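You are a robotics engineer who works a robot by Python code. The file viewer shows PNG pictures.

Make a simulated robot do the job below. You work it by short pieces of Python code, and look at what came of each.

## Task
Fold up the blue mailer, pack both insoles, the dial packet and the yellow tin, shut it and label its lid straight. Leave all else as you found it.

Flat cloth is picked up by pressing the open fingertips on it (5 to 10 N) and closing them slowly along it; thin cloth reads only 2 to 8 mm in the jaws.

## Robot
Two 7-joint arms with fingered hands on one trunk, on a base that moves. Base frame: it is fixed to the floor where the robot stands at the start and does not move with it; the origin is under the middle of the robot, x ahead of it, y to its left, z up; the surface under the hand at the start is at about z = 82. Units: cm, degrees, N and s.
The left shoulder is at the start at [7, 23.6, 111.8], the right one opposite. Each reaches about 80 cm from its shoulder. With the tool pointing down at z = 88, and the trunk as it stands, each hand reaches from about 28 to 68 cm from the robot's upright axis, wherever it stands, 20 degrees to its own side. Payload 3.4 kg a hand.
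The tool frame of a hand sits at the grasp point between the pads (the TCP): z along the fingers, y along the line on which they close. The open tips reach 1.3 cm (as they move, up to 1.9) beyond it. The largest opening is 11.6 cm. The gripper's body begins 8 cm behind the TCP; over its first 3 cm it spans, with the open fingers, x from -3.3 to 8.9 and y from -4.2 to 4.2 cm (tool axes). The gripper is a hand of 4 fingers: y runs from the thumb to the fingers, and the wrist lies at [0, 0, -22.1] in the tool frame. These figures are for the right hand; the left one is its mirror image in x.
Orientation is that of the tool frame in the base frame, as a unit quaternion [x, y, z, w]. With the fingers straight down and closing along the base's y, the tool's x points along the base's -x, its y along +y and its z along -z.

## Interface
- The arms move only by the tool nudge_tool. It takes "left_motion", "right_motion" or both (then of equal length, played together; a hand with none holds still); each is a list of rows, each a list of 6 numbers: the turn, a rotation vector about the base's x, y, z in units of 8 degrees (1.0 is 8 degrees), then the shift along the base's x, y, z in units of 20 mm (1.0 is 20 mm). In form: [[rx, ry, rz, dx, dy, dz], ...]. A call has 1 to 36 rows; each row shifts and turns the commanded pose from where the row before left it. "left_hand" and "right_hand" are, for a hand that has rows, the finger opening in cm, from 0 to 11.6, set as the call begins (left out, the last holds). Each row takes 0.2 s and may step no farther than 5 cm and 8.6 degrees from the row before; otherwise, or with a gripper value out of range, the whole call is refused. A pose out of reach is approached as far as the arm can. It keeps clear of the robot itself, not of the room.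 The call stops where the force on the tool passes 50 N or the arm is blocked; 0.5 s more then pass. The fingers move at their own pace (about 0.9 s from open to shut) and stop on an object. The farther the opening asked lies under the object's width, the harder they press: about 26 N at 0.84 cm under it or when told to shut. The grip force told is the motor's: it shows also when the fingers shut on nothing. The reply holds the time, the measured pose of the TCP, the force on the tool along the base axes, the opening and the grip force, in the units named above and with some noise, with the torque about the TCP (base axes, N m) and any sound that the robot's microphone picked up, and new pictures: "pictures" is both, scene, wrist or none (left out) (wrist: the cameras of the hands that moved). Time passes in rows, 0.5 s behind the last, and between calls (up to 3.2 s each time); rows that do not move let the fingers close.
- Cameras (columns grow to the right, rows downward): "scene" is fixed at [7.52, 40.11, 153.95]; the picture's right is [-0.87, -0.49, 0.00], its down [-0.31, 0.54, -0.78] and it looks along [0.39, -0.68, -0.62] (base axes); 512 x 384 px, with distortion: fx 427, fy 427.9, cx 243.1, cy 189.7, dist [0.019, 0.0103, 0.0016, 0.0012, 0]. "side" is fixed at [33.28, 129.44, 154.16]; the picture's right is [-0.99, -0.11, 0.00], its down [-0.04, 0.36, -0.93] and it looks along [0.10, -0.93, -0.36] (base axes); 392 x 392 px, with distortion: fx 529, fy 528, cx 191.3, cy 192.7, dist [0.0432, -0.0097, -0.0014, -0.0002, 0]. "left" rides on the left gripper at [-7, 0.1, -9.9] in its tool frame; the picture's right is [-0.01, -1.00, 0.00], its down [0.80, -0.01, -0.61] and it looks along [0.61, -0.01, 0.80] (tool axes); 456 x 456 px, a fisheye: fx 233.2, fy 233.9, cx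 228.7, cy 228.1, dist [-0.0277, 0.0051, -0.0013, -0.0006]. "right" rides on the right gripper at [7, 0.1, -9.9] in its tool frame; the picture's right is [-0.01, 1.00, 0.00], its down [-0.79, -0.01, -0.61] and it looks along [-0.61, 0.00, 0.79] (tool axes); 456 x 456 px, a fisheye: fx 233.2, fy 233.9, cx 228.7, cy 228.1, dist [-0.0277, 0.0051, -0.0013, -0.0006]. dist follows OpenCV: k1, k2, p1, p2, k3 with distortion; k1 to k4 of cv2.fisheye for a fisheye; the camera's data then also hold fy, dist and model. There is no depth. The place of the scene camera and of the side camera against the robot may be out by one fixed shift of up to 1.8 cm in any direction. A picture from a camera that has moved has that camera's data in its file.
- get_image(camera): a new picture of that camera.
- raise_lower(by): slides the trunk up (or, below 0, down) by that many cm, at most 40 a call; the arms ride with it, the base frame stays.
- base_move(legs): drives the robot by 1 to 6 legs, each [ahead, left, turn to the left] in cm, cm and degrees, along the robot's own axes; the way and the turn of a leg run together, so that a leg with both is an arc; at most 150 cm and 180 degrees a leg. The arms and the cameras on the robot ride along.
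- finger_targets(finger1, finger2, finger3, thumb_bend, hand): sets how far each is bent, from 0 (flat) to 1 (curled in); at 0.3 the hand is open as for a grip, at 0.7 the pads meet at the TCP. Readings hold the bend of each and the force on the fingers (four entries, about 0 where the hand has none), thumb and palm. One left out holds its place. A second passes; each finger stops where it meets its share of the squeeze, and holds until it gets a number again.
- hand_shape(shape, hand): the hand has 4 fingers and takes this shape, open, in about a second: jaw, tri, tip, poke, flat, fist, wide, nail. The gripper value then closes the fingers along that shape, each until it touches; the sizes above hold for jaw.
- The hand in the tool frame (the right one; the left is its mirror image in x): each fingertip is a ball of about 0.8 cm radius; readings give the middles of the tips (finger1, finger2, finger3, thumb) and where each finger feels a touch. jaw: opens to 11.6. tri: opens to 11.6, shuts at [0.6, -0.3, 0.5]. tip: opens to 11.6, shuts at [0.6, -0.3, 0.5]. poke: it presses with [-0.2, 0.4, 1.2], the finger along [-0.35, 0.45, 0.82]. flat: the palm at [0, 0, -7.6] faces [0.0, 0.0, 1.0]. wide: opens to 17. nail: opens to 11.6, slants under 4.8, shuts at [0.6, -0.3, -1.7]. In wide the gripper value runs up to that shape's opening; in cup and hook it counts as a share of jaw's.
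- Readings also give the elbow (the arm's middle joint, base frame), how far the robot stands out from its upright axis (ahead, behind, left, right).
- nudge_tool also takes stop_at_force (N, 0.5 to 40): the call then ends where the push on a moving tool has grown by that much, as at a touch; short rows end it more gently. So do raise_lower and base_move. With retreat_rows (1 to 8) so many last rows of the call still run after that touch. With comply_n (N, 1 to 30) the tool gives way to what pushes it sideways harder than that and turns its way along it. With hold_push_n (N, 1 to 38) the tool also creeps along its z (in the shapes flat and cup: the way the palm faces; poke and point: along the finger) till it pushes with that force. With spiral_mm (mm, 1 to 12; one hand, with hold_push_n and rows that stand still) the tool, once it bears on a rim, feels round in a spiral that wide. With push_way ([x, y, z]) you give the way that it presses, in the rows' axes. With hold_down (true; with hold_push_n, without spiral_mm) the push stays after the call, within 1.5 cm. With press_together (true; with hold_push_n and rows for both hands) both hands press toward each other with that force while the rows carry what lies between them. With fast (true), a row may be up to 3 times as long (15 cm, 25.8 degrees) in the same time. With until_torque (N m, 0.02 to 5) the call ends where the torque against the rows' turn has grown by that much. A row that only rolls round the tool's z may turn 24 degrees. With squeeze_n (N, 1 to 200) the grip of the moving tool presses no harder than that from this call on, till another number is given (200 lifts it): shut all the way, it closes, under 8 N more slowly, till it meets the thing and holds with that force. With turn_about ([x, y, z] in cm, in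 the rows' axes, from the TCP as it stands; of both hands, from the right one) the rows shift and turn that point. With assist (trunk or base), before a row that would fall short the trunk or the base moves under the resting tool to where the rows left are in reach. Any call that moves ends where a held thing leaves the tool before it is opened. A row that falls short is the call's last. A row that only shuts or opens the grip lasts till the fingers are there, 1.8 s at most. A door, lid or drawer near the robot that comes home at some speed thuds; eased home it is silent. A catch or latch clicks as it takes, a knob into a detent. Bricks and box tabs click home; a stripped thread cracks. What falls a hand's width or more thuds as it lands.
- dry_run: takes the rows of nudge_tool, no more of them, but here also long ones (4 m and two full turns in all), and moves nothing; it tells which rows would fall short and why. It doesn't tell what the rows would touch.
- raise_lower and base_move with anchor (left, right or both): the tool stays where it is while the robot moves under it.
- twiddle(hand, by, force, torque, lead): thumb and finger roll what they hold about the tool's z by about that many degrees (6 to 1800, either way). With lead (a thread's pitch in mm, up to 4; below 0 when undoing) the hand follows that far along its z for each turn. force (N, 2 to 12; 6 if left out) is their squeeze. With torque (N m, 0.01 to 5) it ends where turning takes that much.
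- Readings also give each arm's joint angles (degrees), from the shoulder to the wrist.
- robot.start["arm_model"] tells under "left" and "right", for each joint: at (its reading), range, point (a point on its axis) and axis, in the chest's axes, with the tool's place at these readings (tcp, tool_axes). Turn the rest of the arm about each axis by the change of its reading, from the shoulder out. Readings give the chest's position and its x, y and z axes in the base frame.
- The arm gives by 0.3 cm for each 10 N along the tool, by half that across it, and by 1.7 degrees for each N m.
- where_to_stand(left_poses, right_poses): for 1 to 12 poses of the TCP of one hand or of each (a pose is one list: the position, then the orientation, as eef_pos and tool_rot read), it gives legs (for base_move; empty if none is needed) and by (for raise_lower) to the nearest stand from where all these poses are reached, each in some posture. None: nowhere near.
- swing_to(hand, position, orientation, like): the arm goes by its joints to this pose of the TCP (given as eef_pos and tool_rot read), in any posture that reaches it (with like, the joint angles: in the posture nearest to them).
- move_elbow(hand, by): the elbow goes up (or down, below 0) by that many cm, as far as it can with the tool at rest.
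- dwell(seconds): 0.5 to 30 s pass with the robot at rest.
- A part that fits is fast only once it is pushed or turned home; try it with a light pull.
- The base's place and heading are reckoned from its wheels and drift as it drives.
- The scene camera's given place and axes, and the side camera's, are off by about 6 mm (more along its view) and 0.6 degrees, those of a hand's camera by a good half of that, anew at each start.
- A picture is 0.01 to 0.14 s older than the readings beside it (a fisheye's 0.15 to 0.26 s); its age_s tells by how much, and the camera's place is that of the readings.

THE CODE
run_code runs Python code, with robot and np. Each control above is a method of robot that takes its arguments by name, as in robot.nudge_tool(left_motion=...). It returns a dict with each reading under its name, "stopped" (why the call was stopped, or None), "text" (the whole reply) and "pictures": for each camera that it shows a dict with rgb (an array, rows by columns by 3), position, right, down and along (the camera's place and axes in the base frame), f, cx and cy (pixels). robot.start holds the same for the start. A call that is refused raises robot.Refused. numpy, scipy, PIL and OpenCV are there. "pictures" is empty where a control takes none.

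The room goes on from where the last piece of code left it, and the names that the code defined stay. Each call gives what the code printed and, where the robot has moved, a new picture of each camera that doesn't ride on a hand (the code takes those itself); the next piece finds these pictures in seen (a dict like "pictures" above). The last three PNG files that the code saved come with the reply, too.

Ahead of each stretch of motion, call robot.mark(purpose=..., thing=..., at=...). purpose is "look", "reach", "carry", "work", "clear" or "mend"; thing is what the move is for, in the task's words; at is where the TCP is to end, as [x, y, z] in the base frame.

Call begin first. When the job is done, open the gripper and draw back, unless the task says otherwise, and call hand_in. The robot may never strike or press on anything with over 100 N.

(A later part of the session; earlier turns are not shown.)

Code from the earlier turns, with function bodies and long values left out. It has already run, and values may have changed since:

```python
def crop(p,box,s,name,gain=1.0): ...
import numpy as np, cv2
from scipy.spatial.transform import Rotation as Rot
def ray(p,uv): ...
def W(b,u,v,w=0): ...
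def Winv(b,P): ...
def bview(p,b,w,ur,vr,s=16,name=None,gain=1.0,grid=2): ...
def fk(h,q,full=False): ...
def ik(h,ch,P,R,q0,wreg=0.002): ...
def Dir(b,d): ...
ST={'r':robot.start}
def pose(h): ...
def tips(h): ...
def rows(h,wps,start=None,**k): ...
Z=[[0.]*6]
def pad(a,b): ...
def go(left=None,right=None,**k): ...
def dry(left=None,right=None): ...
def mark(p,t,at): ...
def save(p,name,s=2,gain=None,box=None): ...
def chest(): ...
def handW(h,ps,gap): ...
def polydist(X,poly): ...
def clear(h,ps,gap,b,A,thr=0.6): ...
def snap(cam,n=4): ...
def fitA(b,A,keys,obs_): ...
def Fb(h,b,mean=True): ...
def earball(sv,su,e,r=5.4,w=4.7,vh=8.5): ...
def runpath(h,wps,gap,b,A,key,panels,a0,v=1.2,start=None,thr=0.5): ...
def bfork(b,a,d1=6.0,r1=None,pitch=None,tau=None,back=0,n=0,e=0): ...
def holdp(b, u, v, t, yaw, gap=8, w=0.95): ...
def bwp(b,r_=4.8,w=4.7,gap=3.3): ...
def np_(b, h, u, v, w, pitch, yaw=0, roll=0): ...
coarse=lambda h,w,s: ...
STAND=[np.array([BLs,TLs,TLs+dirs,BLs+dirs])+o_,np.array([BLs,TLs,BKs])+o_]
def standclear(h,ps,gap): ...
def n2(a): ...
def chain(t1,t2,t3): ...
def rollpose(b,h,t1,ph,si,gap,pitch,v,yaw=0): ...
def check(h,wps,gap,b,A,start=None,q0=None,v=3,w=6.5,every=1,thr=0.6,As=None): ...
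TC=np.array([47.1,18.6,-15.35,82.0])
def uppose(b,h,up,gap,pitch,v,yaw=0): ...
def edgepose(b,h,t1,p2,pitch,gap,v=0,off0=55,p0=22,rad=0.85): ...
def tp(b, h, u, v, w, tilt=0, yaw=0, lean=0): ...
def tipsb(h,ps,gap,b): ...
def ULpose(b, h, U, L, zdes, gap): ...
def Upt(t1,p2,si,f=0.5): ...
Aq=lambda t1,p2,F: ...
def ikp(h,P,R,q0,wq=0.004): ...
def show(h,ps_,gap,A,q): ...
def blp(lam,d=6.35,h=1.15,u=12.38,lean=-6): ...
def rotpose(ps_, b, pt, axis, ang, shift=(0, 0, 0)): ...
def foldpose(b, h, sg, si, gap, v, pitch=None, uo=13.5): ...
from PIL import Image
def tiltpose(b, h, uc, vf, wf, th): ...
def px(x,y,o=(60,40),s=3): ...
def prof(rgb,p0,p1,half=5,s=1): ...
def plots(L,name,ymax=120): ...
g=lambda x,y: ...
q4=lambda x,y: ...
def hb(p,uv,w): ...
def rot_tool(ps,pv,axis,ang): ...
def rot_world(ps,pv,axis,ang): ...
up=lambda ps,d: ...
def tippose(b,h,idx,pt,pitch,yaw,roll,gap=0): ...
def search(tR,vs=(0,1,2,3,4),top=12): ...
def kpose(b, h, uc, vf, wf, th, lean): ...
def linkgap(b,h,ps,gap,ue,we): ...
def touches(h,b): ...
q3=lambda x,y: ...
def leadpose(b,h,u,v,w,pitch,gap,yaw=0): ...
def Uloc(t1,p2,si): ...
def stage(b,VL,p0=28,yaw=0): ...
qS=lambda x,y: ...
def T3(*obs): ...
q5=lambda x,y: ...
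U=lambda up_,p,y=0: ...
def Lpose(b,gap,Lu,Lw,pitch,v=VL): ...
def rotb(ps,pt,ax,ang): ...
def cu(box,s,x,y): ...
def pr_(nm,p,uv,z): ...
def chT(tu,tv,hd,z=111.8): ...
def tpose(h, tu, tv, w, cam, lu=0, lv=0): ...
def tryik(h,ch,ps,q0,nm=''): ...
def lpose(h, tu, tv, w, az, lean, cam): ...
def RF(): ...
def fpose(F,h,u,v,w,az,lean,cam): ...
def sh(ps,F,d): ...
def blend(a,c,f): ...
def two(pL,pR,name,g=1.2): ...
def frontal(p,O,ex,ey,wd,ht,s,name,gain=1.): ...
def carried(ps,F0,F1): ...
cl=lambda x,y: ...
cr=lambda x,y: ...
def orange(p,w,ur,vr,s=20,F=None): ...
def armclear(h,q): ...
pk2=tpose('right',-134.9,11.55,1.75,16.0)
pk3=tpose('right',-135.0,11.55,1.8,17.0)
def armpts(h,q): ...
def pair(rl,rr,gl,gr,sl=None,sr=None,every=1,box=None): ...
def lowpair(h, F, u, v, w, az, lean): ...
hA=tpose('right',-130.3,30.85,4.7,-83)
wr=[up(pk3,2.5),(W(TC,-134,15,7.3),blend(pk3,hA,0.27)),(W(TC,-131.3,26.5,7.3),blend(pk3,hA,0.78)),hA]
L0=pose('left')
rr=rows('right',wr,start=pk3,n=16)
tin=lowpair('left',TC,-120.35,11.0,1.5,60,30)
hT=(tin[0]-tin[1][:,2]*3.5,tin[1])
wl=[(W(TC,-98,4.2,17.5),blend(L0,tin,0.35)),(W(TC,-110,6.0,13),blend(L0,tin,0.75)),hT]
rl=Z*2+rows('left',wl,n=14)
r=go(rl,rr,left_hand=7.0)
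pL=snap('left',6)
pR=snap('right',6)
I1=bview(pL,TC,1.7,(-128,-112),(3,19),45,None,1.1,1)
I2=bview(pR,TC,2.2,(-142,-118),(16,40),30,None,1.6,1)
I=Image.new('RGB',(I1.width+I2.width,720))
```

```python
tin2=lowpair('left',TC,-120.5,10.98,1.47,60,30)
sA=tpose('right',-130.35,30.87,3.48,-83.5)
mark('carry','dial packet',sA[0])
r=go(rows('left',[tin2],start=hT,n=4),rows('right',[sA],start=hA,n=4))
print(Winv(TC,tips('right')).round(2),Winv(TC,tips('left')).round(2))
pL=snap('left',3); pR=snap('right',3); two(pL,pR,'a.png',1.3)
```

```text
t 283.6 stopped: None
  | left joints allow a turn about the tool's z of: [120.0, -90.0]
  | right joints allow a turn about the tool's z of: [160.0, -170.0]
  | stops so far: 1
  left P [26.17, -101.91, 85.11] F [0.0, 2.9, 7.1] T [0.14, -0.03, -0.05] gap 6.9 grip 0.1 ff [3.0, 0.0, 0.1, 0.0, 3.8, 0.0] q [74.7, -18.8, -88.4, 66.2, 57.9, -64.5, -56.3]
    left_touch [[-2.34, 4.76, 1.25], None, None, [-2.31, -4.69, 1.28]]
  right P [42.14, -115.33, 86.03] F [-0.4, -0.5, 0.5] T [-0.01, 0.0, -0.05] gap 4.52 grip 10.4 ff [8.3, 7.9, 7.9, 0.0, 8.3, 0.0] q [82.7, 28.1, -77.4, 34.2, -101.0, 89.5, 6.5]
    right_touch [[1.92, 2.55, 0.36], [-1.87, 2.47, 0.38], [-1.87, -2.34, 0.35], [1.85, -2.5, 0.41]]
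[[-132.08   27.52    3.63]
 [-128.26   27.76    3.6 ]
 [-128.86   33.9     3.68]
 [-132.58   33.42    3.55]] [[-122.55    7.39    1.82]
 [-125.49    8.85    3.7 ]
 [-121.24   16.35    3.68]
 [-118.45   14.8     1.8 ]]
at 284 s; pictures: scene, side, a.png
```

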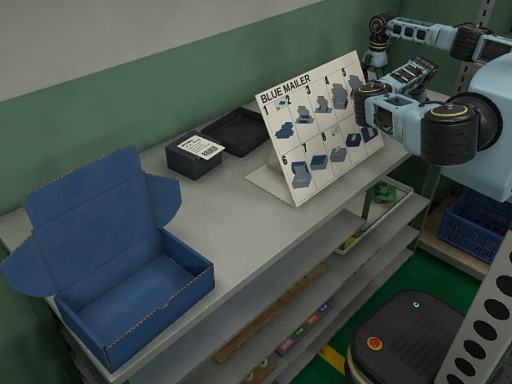

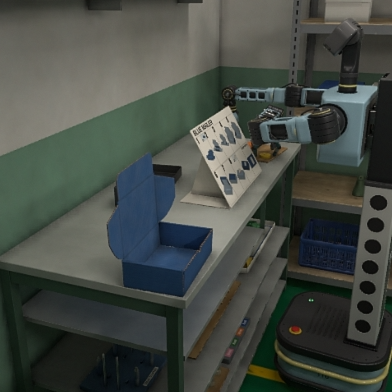

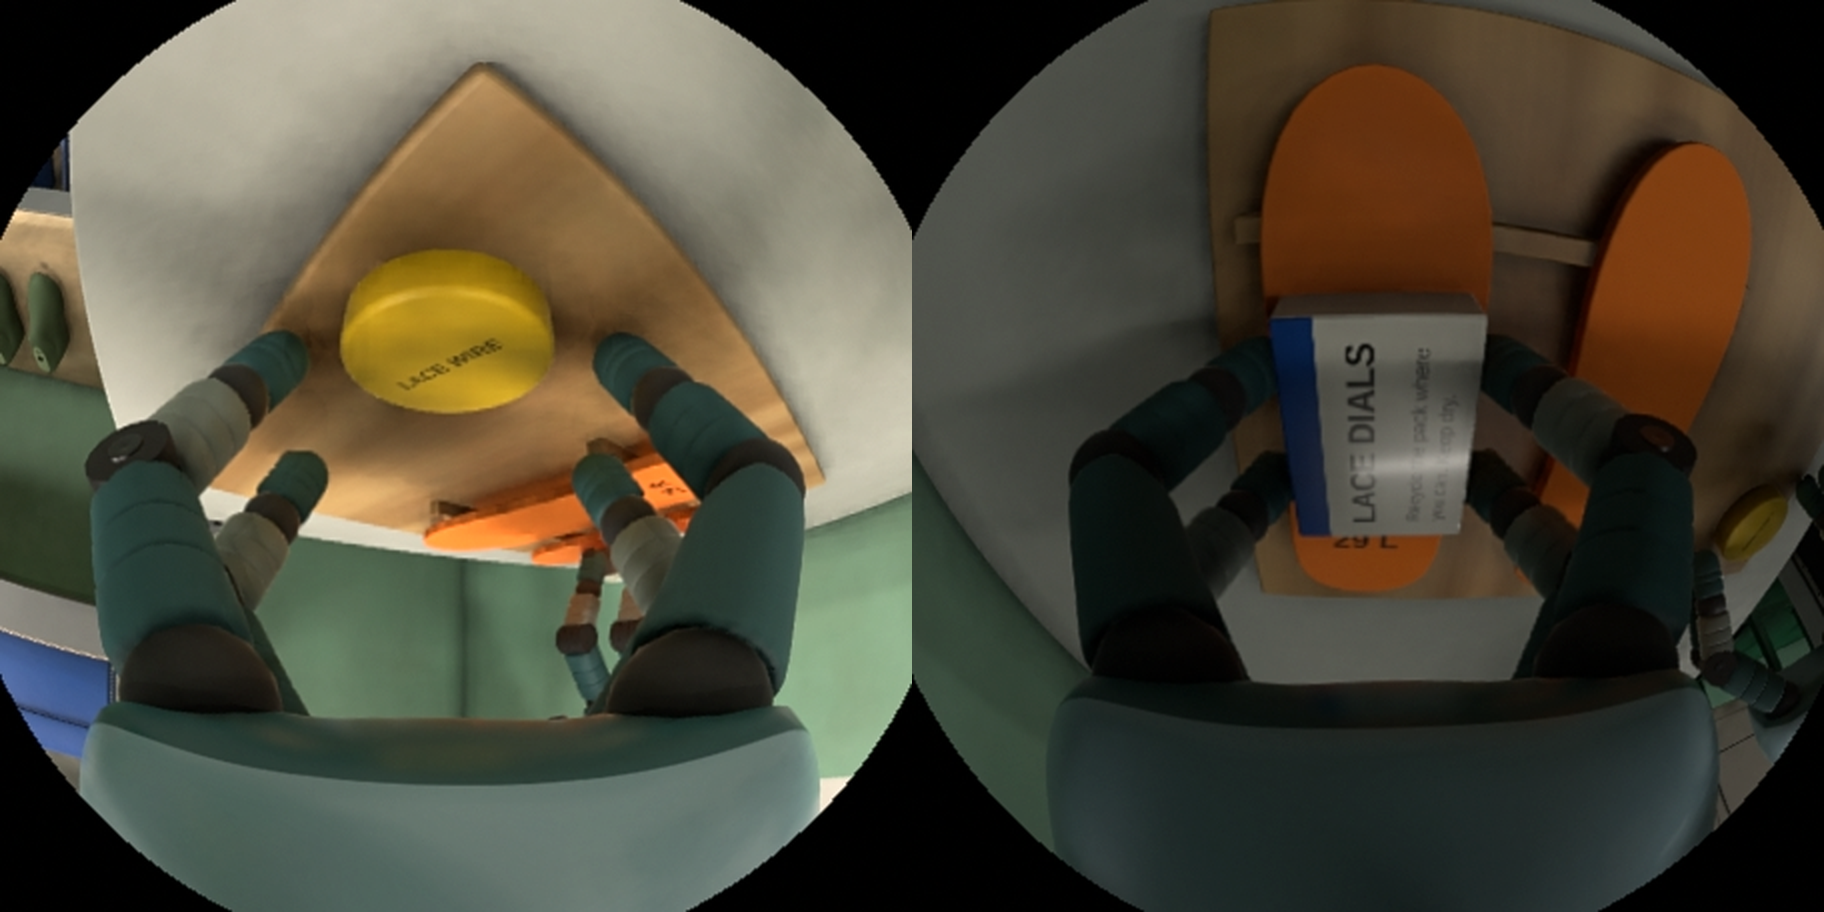

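```python
crop(pR,(165,135,300,280),8,'a.png',1.8)
P_,R_=pose('right')
for nm,a1,a2 in [('front top',(1271,318),(1487,315)),('front bottom',(1280,296),(1477,294)),('rear top',(1302,535),(1461,533))]:
    r1=ray(pR,cu((0,0),2,a1[0]-912,a1[1])); r2=ray(pR,cu((0,0),2,a2[0]-912,a2[1])); r1=r1/abs(r1@R_[:,2]); r2=r2/abs(r2@R_[:,2])
    for wd in (4.9,5.0):
        s=wd/np.linalg.norm(r1-r2); X=pR['position']+s*(r1+r2)/2; print(nm,wd,((X-P_)@R_).round(2),Winv(TC,X).round(2))
# rail 2's far end and toe of B, seen by both hands now
crop(pL,(200,210,360,295),8,'b.png',1.0); crop(pR,(140,20,440,160),5,'c.png',1.8)
```

```text
front top 4.9 [ 3.45 -0.03 -0.16] [-133.89   30.31    4.18]
front top 5.0 [ 3.37 -0.03  0.04] [-133.82   30.32    3.98]
front bottom 4.9 [ 3.58 -0.03  1.04] [-134.02   30.29    2.97]
front bottom 5.0 [ 3.51 -0.03  1.27] [-133.95   30.3     2.74]
rear top 4.9 [-3.42  0.07 -0.29] [-127.06   30.99    4.34]
rear top 5.0 [-3.63  0.08 -0.09] [-126.85   31.01    4.14]
at 284 s; pictures: a.png, b.png, c.png
```

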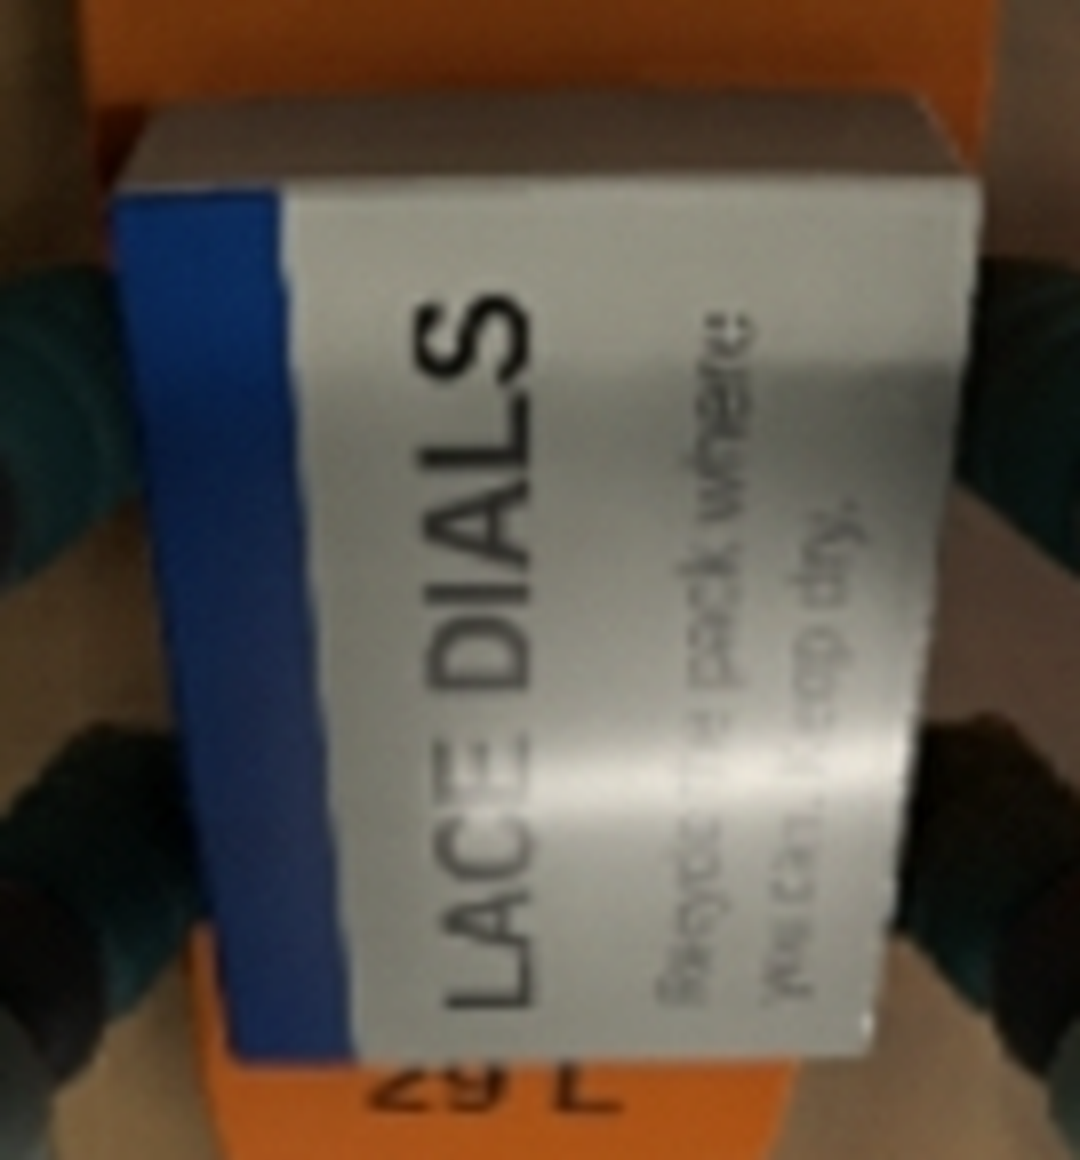

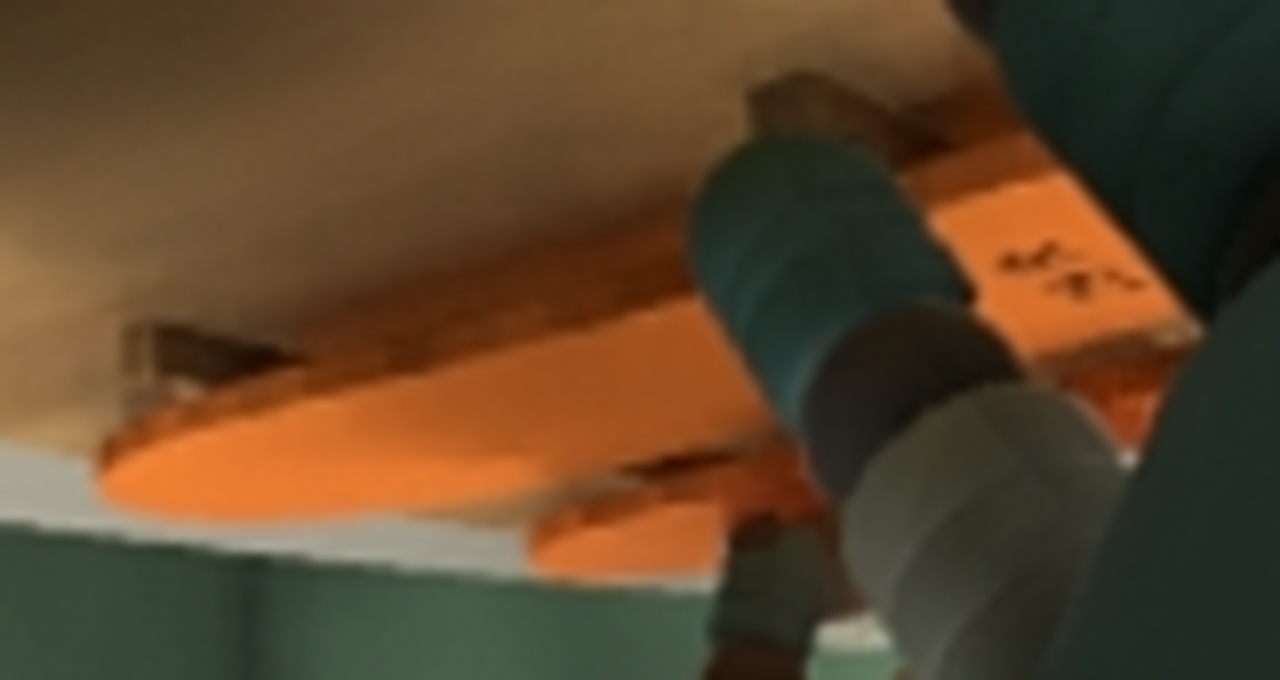

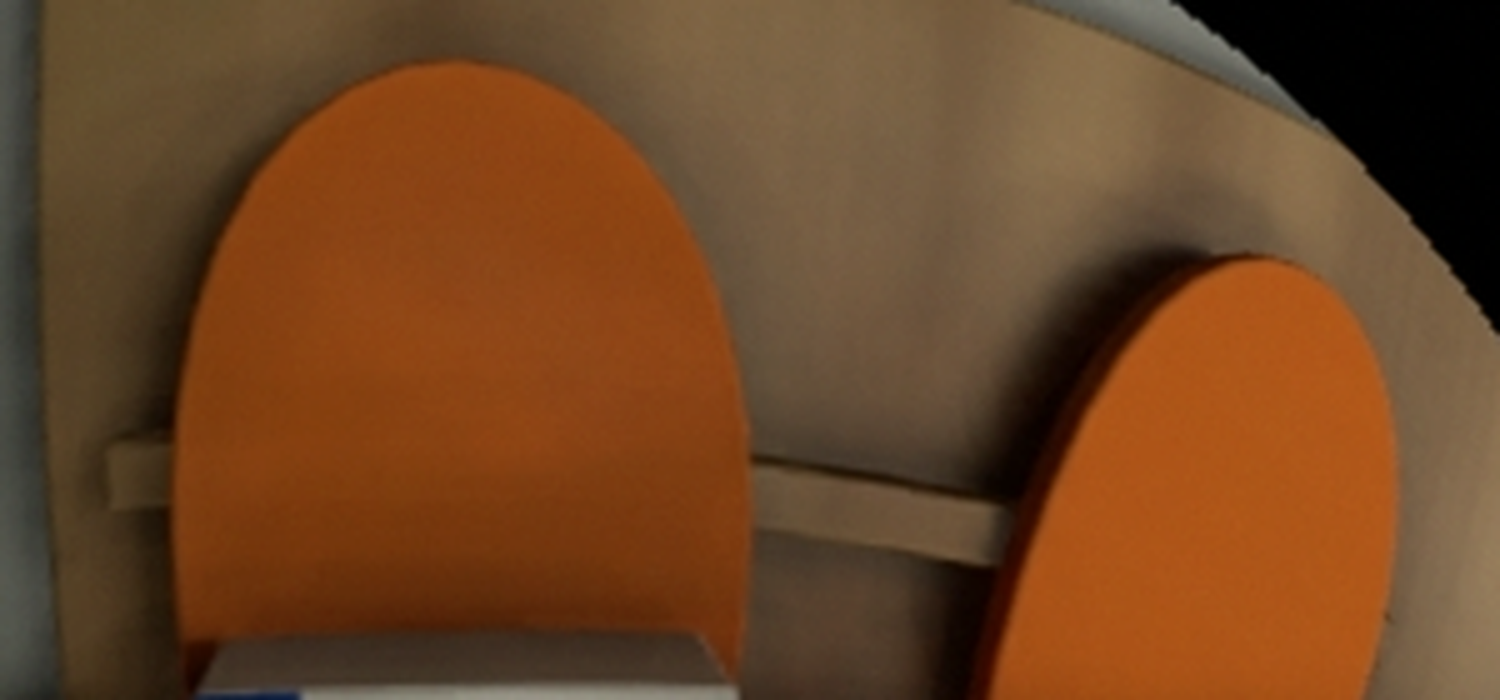

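```python
def onplane(p,uv,O,n): r_=ray(p,uv); return p['position']+r_*((O-p['position'])@n)/(r_@n)
cl=lambda x,y:(pL,cu((200,210),8,x,y))
nb=Dir(TC,(-0.12,0.993,0))
for nm,a,O in [('rail2 bot',(153,320),(-132.9,17.1,0)),('rail2 top',(155,388),(-132.9,17.1,0)),('rail1 bot',(800,72),(-123.0,18.75,0)),
   ('B top',(560,335),(-128,19.35,0)),('B bot',(545,300),(-128,19.35,0)),('B top2',(1000,185),(-122.3,20.3,0)),('B bot2',(985,145),(-122.3,20.3,0)),
   ('A top',(650,508),(-134.5,27.25,0)),('A bot',(645,488),(-134.5,27.25,0)),('tip bottom',(775,517),(-132.1,27.5,0))]:
    print(nm,Winv(TC,onplane(*cl(*a),W(TC,*O),nb)).round(2))
for a in [(165,100),(915,92)]:
    X=onplane(pR,cu((165,135),8,*a),P_+R_[:,0]*3.42,R_[:,0]); print(((X-P_)@R_).round(2))
for a in [(110,195),(980,180)]:
    X=onplane(pR,cu((165,135),8,*a),P_+R_[:,0]*3.42,R_[:,0]); print(((X-P_)@R_).round(2))
print(Winv(TC,P_))
```

```text
rail2 bot [-132.71   17.12    0.86]
rail2 top [-132.65   17.13    1.77]
rail1 bot [-123.09   18.74    0.88]
B top [-127.54   19.41    2.09]
B bot [-127.74   19.38    1.64]
B top2 [-122.13   20.32    2.02]
B bot2 [-122.22   20.31    1.59]
A top [-134.6    27.24    2.  ]
A bot [-134.68   27.23    1.65]
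tip bottom [-132.07   27.5     2.62]
[ 3.42 -2.5   1.57]
[3.42 2.41 1.73]
[ 3.42 -2.5  -0.23]
[3.42 2.46 0.01]
[-130.46527028   30.67017688    4.03      ]
at 284 s; pictures: none, as the robot has not moved
```

```python
gA=(sA[0]+Dir(TC,(0.1,0.15,-1.7)),sA[1])
tin3=up(tin2,0.13)
mark('reach','insoles',gA[0])
r=go(rows('left',[tin3],start=tin2,n=1)+Z*3,rows('right',[gA],start=sA,n=4),right_hand=7.2,left_hand=4.0,squeeze_n=10)
print(Winv(TC,tips('right')).round(2),Winv(TC,tips('left')).round(2))
pL=snap('left',3); pR=snap('right',3); two(pL,pR,'a.png',1.3)
```

```text
t 285.0 stopped: None
  | left joints allow a turn about the tool's z of: [120.0, -100.0]
  | right joints allow a turn about the tool's z of: [170.0, -170.0]
  | stops so far: 1
  left P [26.09, -101.81, 85.07] F [-1.2, -1.0, 3.8] T [0.04, 0.07, 0.06] gap 3.62 grip 3.7 ff [9.2, 0.0, 0.1, 0.0, 9.5, 0.0] q [74.7, -18.8, -88.3, 66.3, 57.8, -64.3, -56.2]
    left_touch [[-2.02, 2.68, 0.61], None, None, [-2.01, -2.38, 0.59]]
  right P [42.27, -115.39, 84.32] F [0.7, -0.1, 0.0] T [-0.02, 0.0, 0.0] gap 7.11 grip 0.1 ff [0.0, 0.1, 0.0, 0.0, 0.1, 0.1] q [81.5, 26.4, -77.7, 31.4, -101.1, 87.6, 5.4]
[[-131.84   26.11    1.81]
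 [-128.1    26.7     1.9 ]
 [-129.08   35.42    1.85]
 [-132.81   35.02    1.88]] [[-121.95    8.25    1.8 ]
 [-123.83   11.33    3.96]
 [-122.59   13.63    3.95]
 [-118.97   13.3     1.8 ]]
at 285 s; pictures: scene, side, a.png
```

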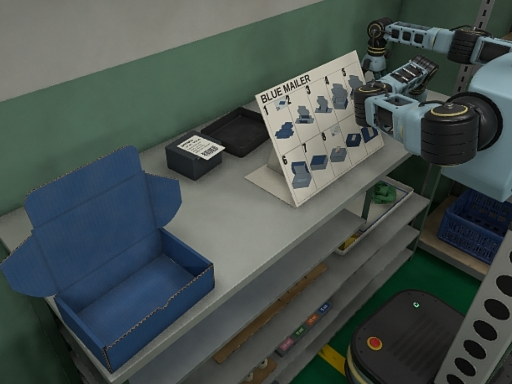

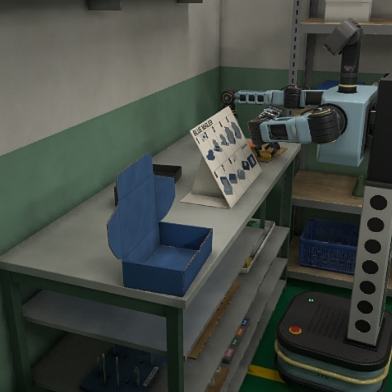

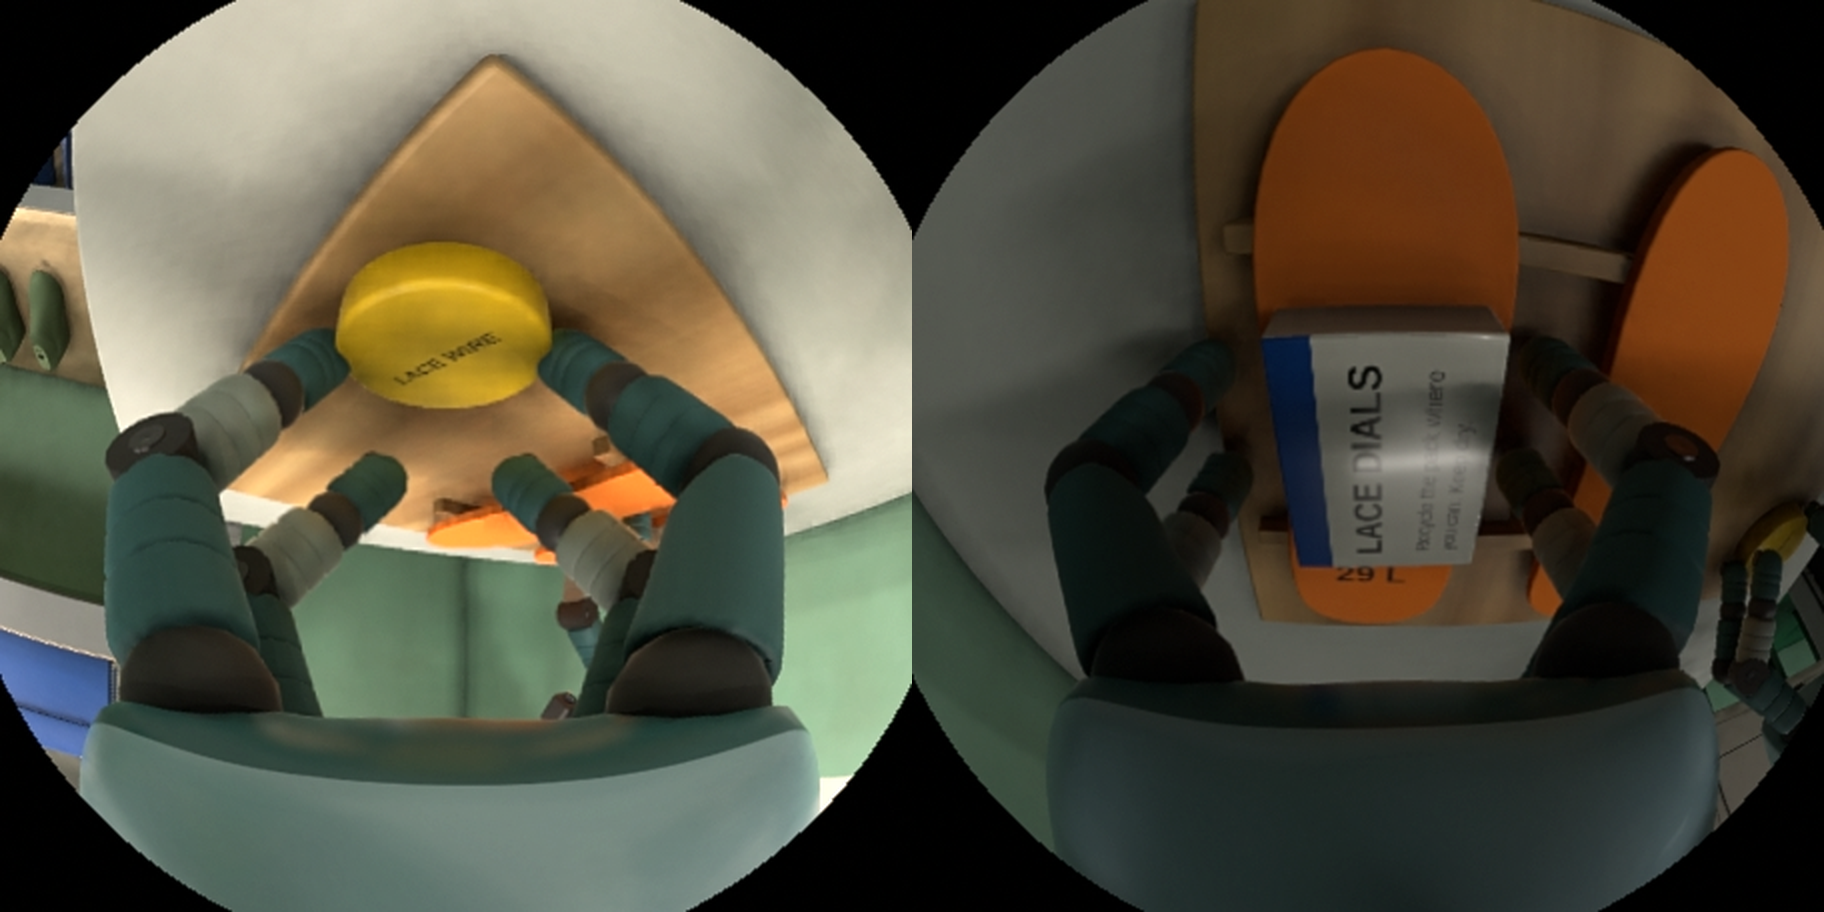

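```python
r=go(None,Z,right_hand=4.7,squeeze_n=9)
print(r['right_fingertips'],Winv(TC,tips('right')).round(2))
pR=snap('right',3); pL=snap('left',3); two(pL,pR,'a.png',1.4)
```

```text
t 286.1 stopped: None
  | right joints allow a turn about the tool's z of: [170.0, -170.0]
  | stops so far: 1
  left P [26.13, -101.79, 85.1] F [-1.1, 0.3, 4.4] T [0.04, 0.08, -0.01] gap 3.97 grip 1.0 ff [5.9, 0.0, 0.1, 0.0, 3.9, 0.1] q [74.7, -18.8, -88.3, 66.3, 57.8, -64.3, -56.2]
    left_mean force [-0.7, 0.31, 4.76]
    left_touch [[-2.12, 3.08, 0.89], None, None, [-2.06, -2.49, 0.78]]
  right P [42.27, -115.38, 84.32] F [0.1, 0.4, -0.4] T [-0.02, 0.06, -0.01] gap 5.43 grip 8.8 ff [7.1, 6.0, 6.3, 0.1, 6.8, 0.1] q [81.4, 26.4, -77.7, 31.4, -101.1, 87.6, 5.4]
    right_mean force [0.12, 0.17, 0.21]
    right_touch [[1.92, 3.05, 0.59], [-1.79, 2.89, 0.48], [-1.79, -2.94, 0.51], [1.8, -2.93, 0.5]]
[[1.94, 3.74, 0.51], [-1.86, 3.5, 0.5], [-1.87, -3.48, 0.46], [1.8, -3.53, 0.41]] [[-131.97   26.87    1.8 ]
 [-128.22   27.55    1.83]
 [-129.02   34.48    1.87]
 [-132.67   34.11    1.9 ]]
at 286 s; pictures: scene, side, a.png
```

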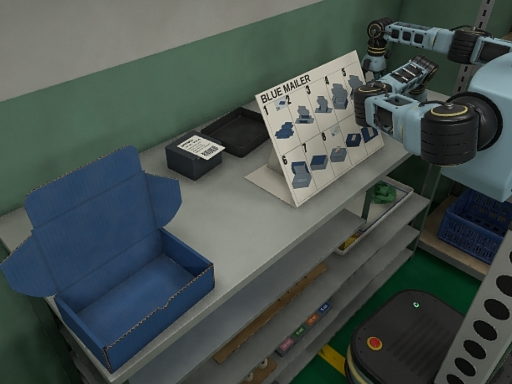

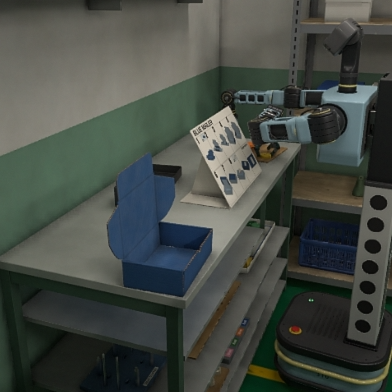

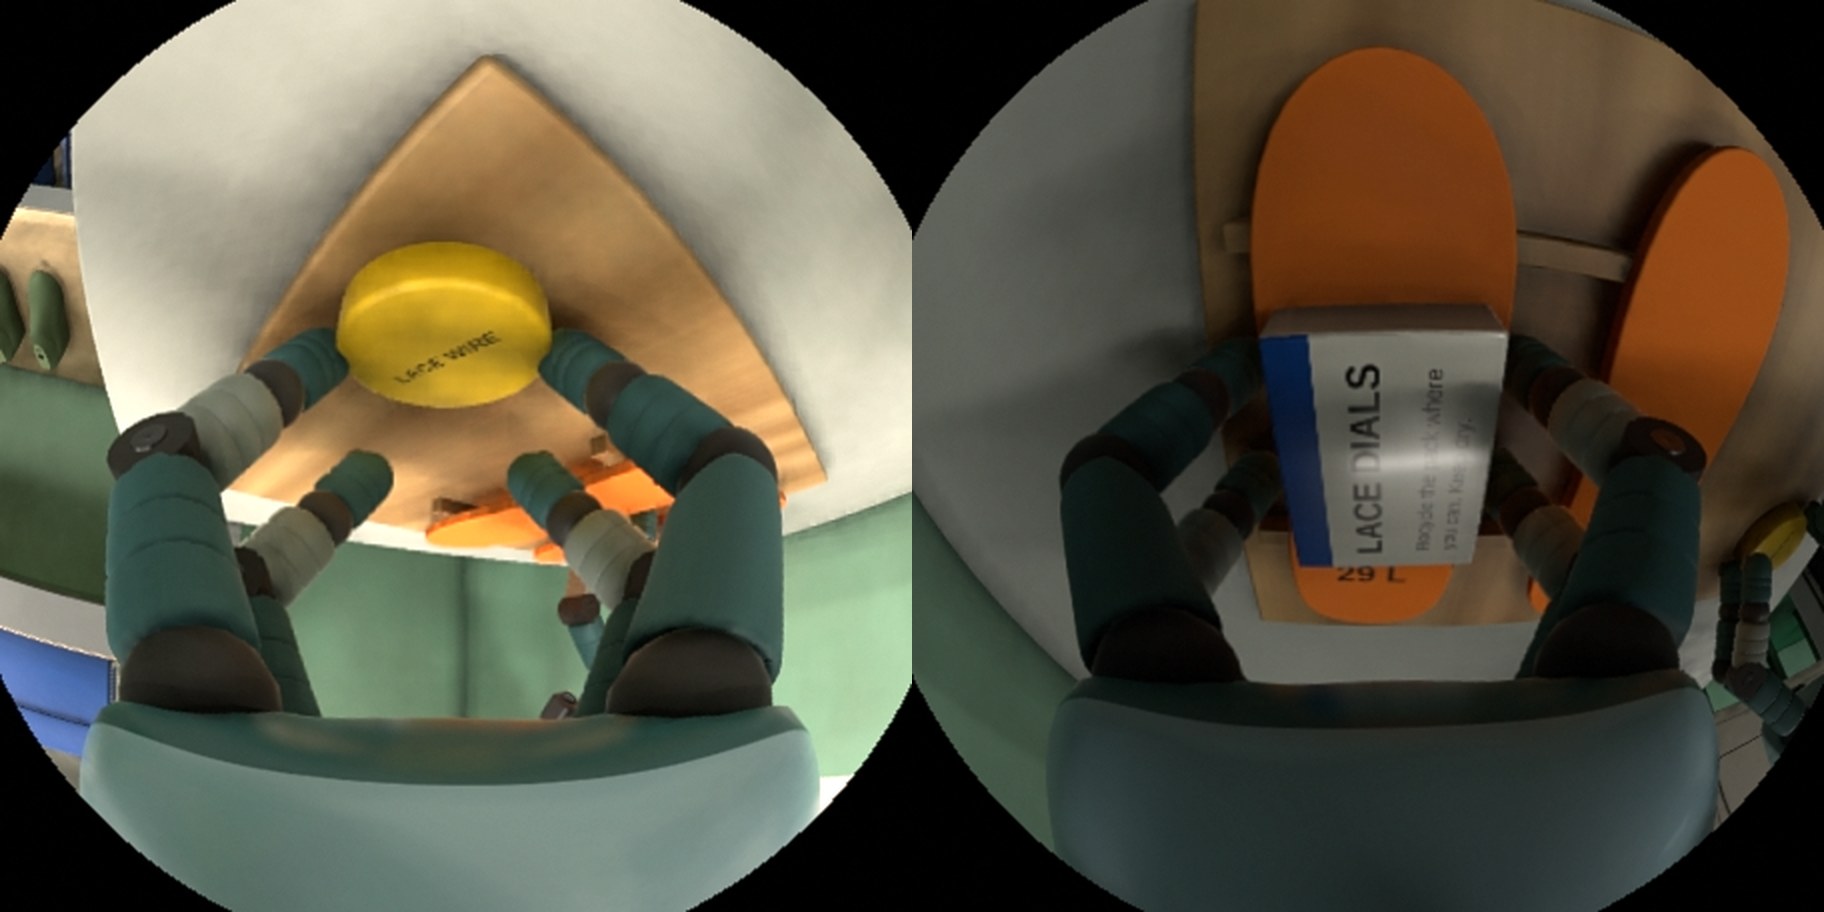

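```python
hB=tpose('right',-128.7,22.1,2.85,-82)
wr=[up(gA,1.5),(W(TC,-129.7,28,4.3),blend(gA,hB,0.4)),(W(TC,-128.85,23.2,4.2),blend(gA,hB,0.9)),hB]
F=RF(); Lt=lowpair('left',F,-1,34.5,17.5,65.35,30); print(Winv(TC,Lt[0]))
wl=[up(tin3,2.5),(W(TC,-117,8.8,9),tin3[1]),(W(TC,-107,5,15.5),tin3[1]),(Lt[0],tin3[1])]
rl=Z*2+rows('left',wl,start=tin3,n=14); rr=rows('right',wr,start=gA,n=9)
pair(rl,rr,4,5.5,sl=tin3,sr=gA,every=2)
```

```text
[-96.03513712   5.86737914  18.86569219]
l [-121.7   11.7    3. ] e0.0 st7.3 q[ 74 -19 -88  65  58 -64 -57] r [-130.2   31.     2.9] e0.0 st20.4 q[  82   24  -78   28 -101   88    4]  mut 3.2
l [-121.7   11.7    4.3] e0.0 st7.7 q[ 76 -19 -87  66  59 -65 -57] r [-129.9   29.2    4.2] e0.0 st22.1 q[  81   34  -77   45 -101   91   12]  mut 6.3
l [-119.2   10.1    7.8] e0.0 st7.7 q[ 79 -13 -85  78  59 -71 -52] r [-129.4   26.5    4.3] e0.0 st21.9 q[  79   42  -77   60 -100   91   19]  mut 8.2
l [-115.2    8.    10.3] e0.0 st6.7 q[ 80  -5 -83  93  60 -76 -46] r [-128.9   23.8    4.2] e0.0 st21.1 q[ 78  48 -77  72 -99  92  25]  mut 11.5
l [-111.3    6.4   13.1] e0.0 st5.7 q[ 82   1 -80 105  63 -81 -43] r [-128.7   22.1    3.3] e0.0 st20.8 q[ 76  52 -77  78 -99  90  28]  mut 14.5
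l [-107.     5.    15.5] e0.0 st6.3 q[ 83   9 -76 116  66 -85 -40] r [-128.7   22.1    3.3] e0.0 st20.8 q[ 76  52 -77  78 -99  90  28]  mut 16.7
l [-102.2    4.7   17.3] e0.0 st6.6 q[ 83  17 -72 125  71 -88 -40] r [-128.7   22.1    3.3] e0.0 st20.8 q[ 76  52 -77  78 -99  90  28]  mut 18.9
l [-97.3   5.6  18.6] e0.0 st7.1 q[ 82  28 -66 131  76 -89 -45] r [-128.7   22.1    3.3] e0.0 st20.8 q[ 76  52 -77  78 -99  90  28]  mut 22.3
l [-96.    5.9  18.9] e0.0 st6.9 q[ 82  31 -65 133  77 -89 -46] r [-128.7   22.1    3.3] e0.0 st20.8 q[ 76  52 -77  78 -99  90  28]  mut 23.2
at 286 s; pictures: none, as the robot has not moved
```

```python
mark('carry','insoles',hB[0]); Lt=(Lt[0],tin3[1])
r=go(rl,rr,left_hand=2.0,squeeze_n=9)
print(Winv(TC,tips('right')).round(2),r['left_fingertips'],r['stands out'])
pR=snap('right',5); pL=snap('left',3); two(pL,pR,'a.png',1.4)
bview(pR,TC,2.15,(-141,-117),(14,30),45,'b.png',1.7,1); print(Winv(TC,pR['position']))
```

```text
t 289.9 stopped: None
  | left joints allow a turn about the tool's z of: [120.0, -230.0]
  | right joints allow a turn about the tool's z of: [140.0, -200.0]
  | stops so far: 1
  left P [27.31, -75.53, 100.86] F [0.4, -0.8, 0.5] T [-0.01, 0.02, -0.01] gap 3.52 grip 4.2 ff [6.0, 0.0, 0.1, 0.1, 6.1, 0.0] q [82.9, 31.6, -66.2, 133.7, 77.7, -87.4, -45.5]
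    left_touch [[-1.99, 2.5, 0.55], None, None, [-1.88, -2.21, 0.52]]
  right P [34.11, -111.44, 85.43] F [0.3, 0.0, 0.2] T [0.01, 0.02, 0.01] gap 5.41 grip 9.2 ff [6.7, 6.0, 6.2, 0.1, 6.6, 0.0] q [75.8, 52.5, -76.3, 79.1, -98.8, 90.9, 28.1]
    right_touch [[1.87, 3.1, 0.57], [-1.75, 2.92, 0.51], [-1.92, -2.87, 0.54], [1.8, -2.94, 0.51]]
[[-130.23   17.92    2.95]
 [-126.51   18.69    2.96]
 [-127.48   25.6     2.94]
 [-131.12   25.14    2.99]] [[-1.93, 2.93, 0.51], [1.87, 1.47, 0.2], [1.9, -1.48, 0.22], [-1.84, -2.78, 0.52]] [60.9, 26.3, 42.5, 50.4]
[-135.63289411   21.16876078   13.46347387]
at 290 s; pictures: scene, side, a.png, b.png
```

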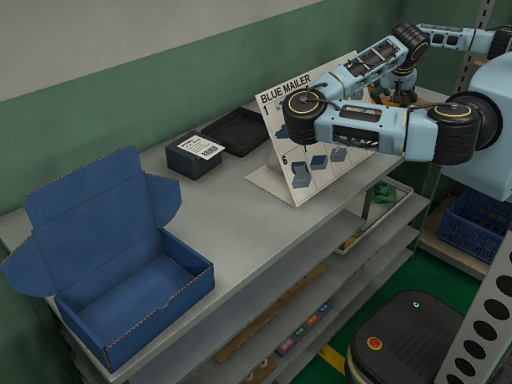

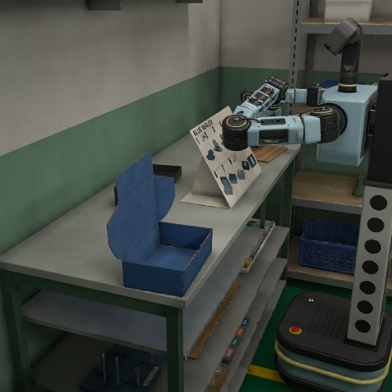

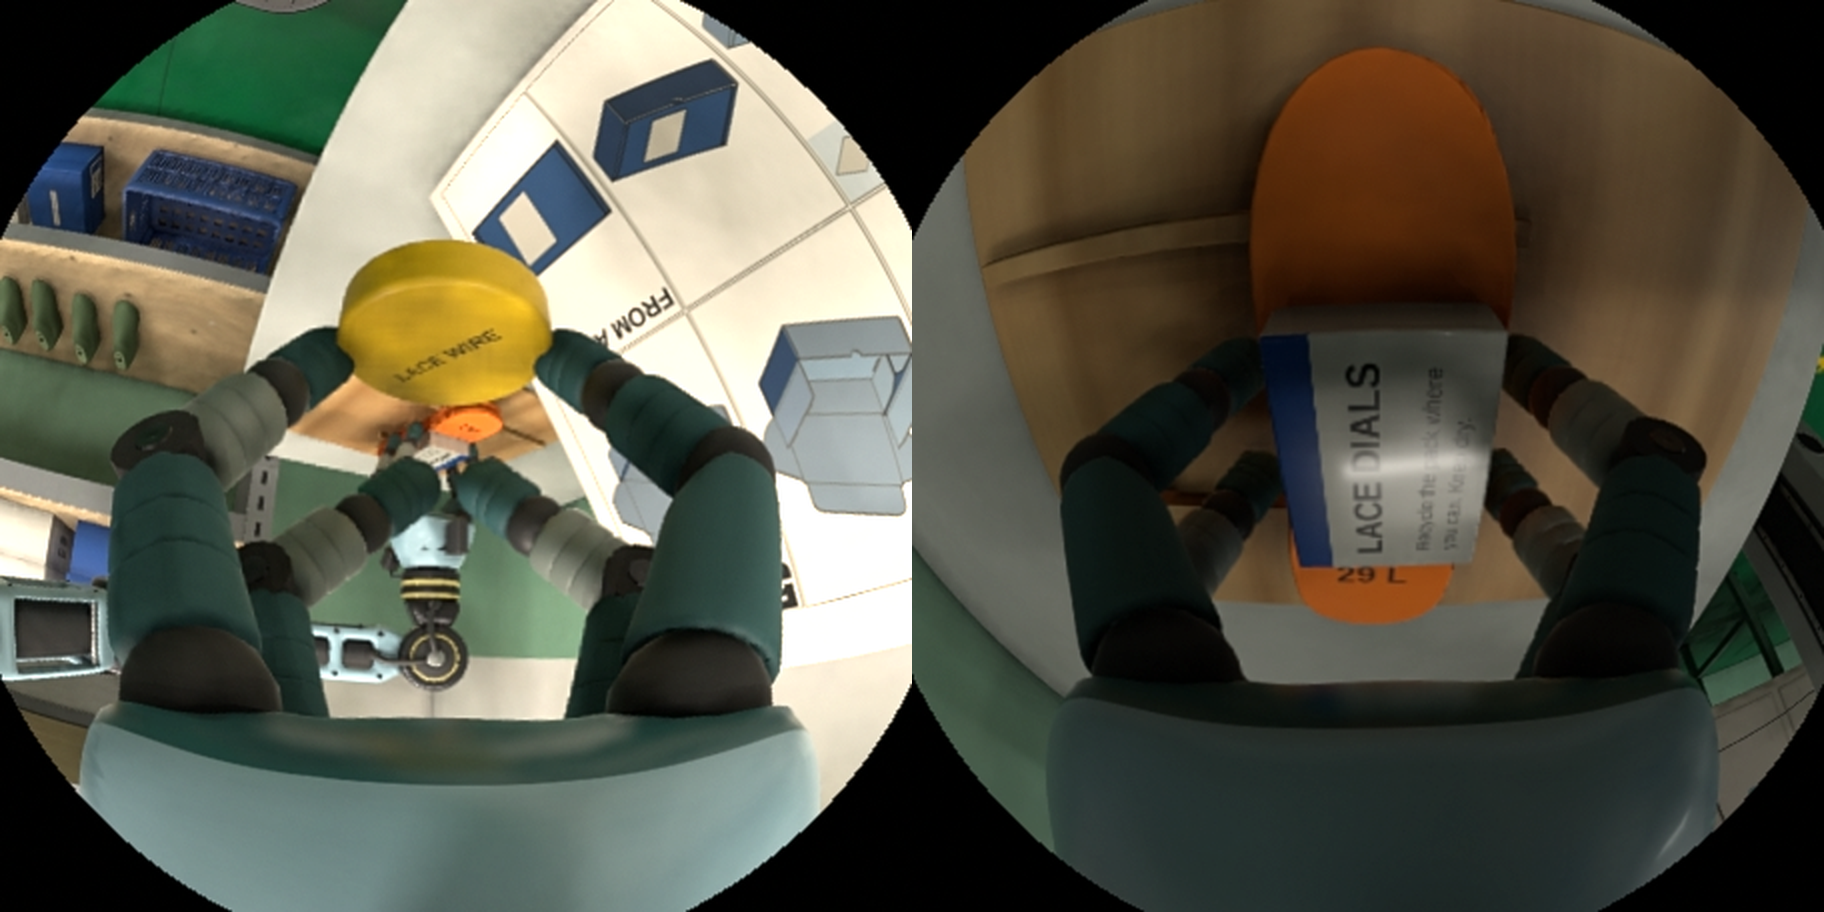

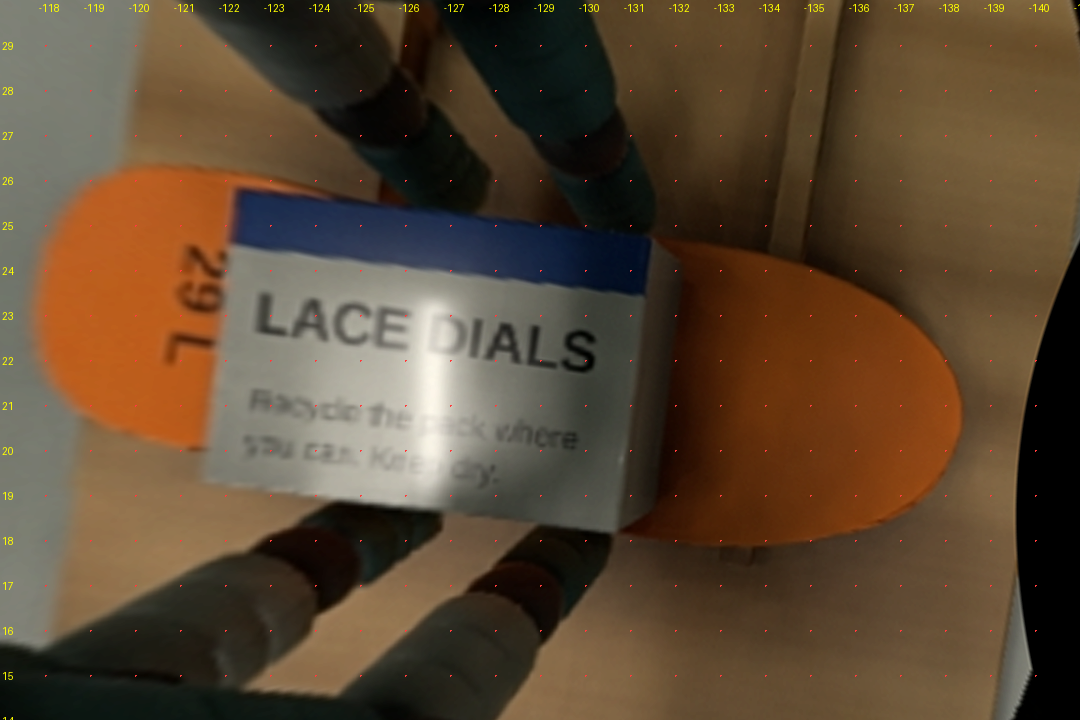

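```python
sB=up(hB,-0.42); gB=up(hB,-0.97)
mark('carry','insoles',sB[0])
r=go(None,rows('right',[sB],start=hB,n=1))
if r['right_force'][2]<6:
    mark('reach','insoles',gB[0])
    r=go(None,rows('right',[gB],start=sB,n=2),right_hand=6.5)
    print(Winv(TC,tips('right')).round(2))
    if r['right_force'][2]<3:
        r=go(None,Z,right_hand=4.5,squeeze_n=11)
        print(r['right_fingertips'],Winv(TC,tips('right')).round(2))
pR=snap('right',4); pL=snap('left',3); two(pL,pR,'a.png',1.4)
```

```text
t 290.7 stopped: None
  | right joints allow a turn about the tool's z of: [140.0, -200.0]
  | stops so far: 1
  left P [27.32, -75.52, 100.87] F [-0.1, 0.4, 0.0] T [-0.01, 0.02, -0.02] gap 3.7 grip 4.5 ff [5.2, 0.0, 0.0, 0.1, 5.5, 0.0] q [83.0, 31.6, -66.2, 133.7, 77.8, -87.5, -45.5]
    left_touch [[-2.01, 2.48, 0.51], None, None, [-1.94, -2.35, 0.52]]
  right P [34.13, -111.44, 84.92] F [0.0, -0.4, -0.4] T [0.0, -0.01, -0.04] gap 5.41 grip 9.2 ff [6.8, 6.0, 6.3, 0.0, 6.7, 0.0] q [75.3, 52.4, -76.4, 79.1, -99.0, 90.3, 28.1]
    right_touch [[1.96, 3.1, 0.55], [-1.82, 2.88, 0.47], [-1.88, -2.97, 0.52], [1.72, -2.88, 0.44]]
t 291.7 stopped: None
  | right joints allow a turn about the tool's z of: [140.0, -200.0]
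  | stops so far: 1
  left P [27.31, -75.51, 100.87] F [0.6, 0.0, -0.9] T [0.01, 0.01, 0.0] gap 3.7 grip 4.1 ff [5.2, 0.0, 0.1, 0.1, 5.5, 0.1] q [83.0, 31.6, -66.2, 133.7, 77.8, -87.5, -45.5]
    left_touch [[-2.02, 2.49, 0.45], None, None, [-1.89, -2.32, 0.5]]
  right P [34.21, -111.38, 84.43] F [-0.9, 1.1, 0.4] T [0.01, -0.01, -0.01] gap 6.41 grip 0.0 ff [0.0, 0.0, 0.0, 0.0, 0.0, 0.0] q [74.8, 52.2, -76.6, 78.7, -99.2, 89.7, 28.0]
[[-130.03   17.64    2.  ]
 [-126.31   18.25    1.96]
 [-127.48   26.15    1.91]
 [-131.16   25.64    2.01]]
t 292.8 stopped: None
  | right joints allow a turn about the tool's z of: [140.0, -200.0]
  | stops so far: 1
  left P [27.33, -75.52, 100.86] F [0.0, 0.8, 0.0] T [0.0, 0.04, -0.03] gap 3.7 grip 4.1 ff [5.4, 0.0, 0.0, 0.1, 5.5, 0.0] q [83.0, 31.6, -66.2, 133.6, 77.8, -87.5, -45.5]
    left_mean force [-0.12, -0.35, -0.05]
    left_touch [[-2.08, 2.49, 0.51], None, None, [-1.91, -2.3, 0.48]]
  right P [34.23, -111.39, 84.43] F [-0.3, -0.1, 0.1] T [0.03, 0.05, 0.03] gap 5.42 grip 11.0 ff [8.5, 7.7, 8.0, 0.0, 8.6, 0.0] q [74.8, 52.2, -76.6, 78.7, -99.2, 89.7, 28.0]
    right_mean force [-0.04, -0.01, -0.08]
    right_touch [[1.9, 3.07, 0.56], [-1.82, 2.92, 0.51], [-1.88, -2.96, 0.46], [1.82, -3.05, 0.37]]
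[[1.9, 3.49, 0.48], [-1.95, 3.32, 0.51], [-1.88, -3.44, 0.51], [1.83, -3.5, 0.56]] [[-130.15   18.27    1.98]
 [-126.36   18.98    1.95]
 [-127.38   25.66    1.89]
 [-131.06   25.2     1.84]]
at 293 s; pictures: scene, side, a.png
```

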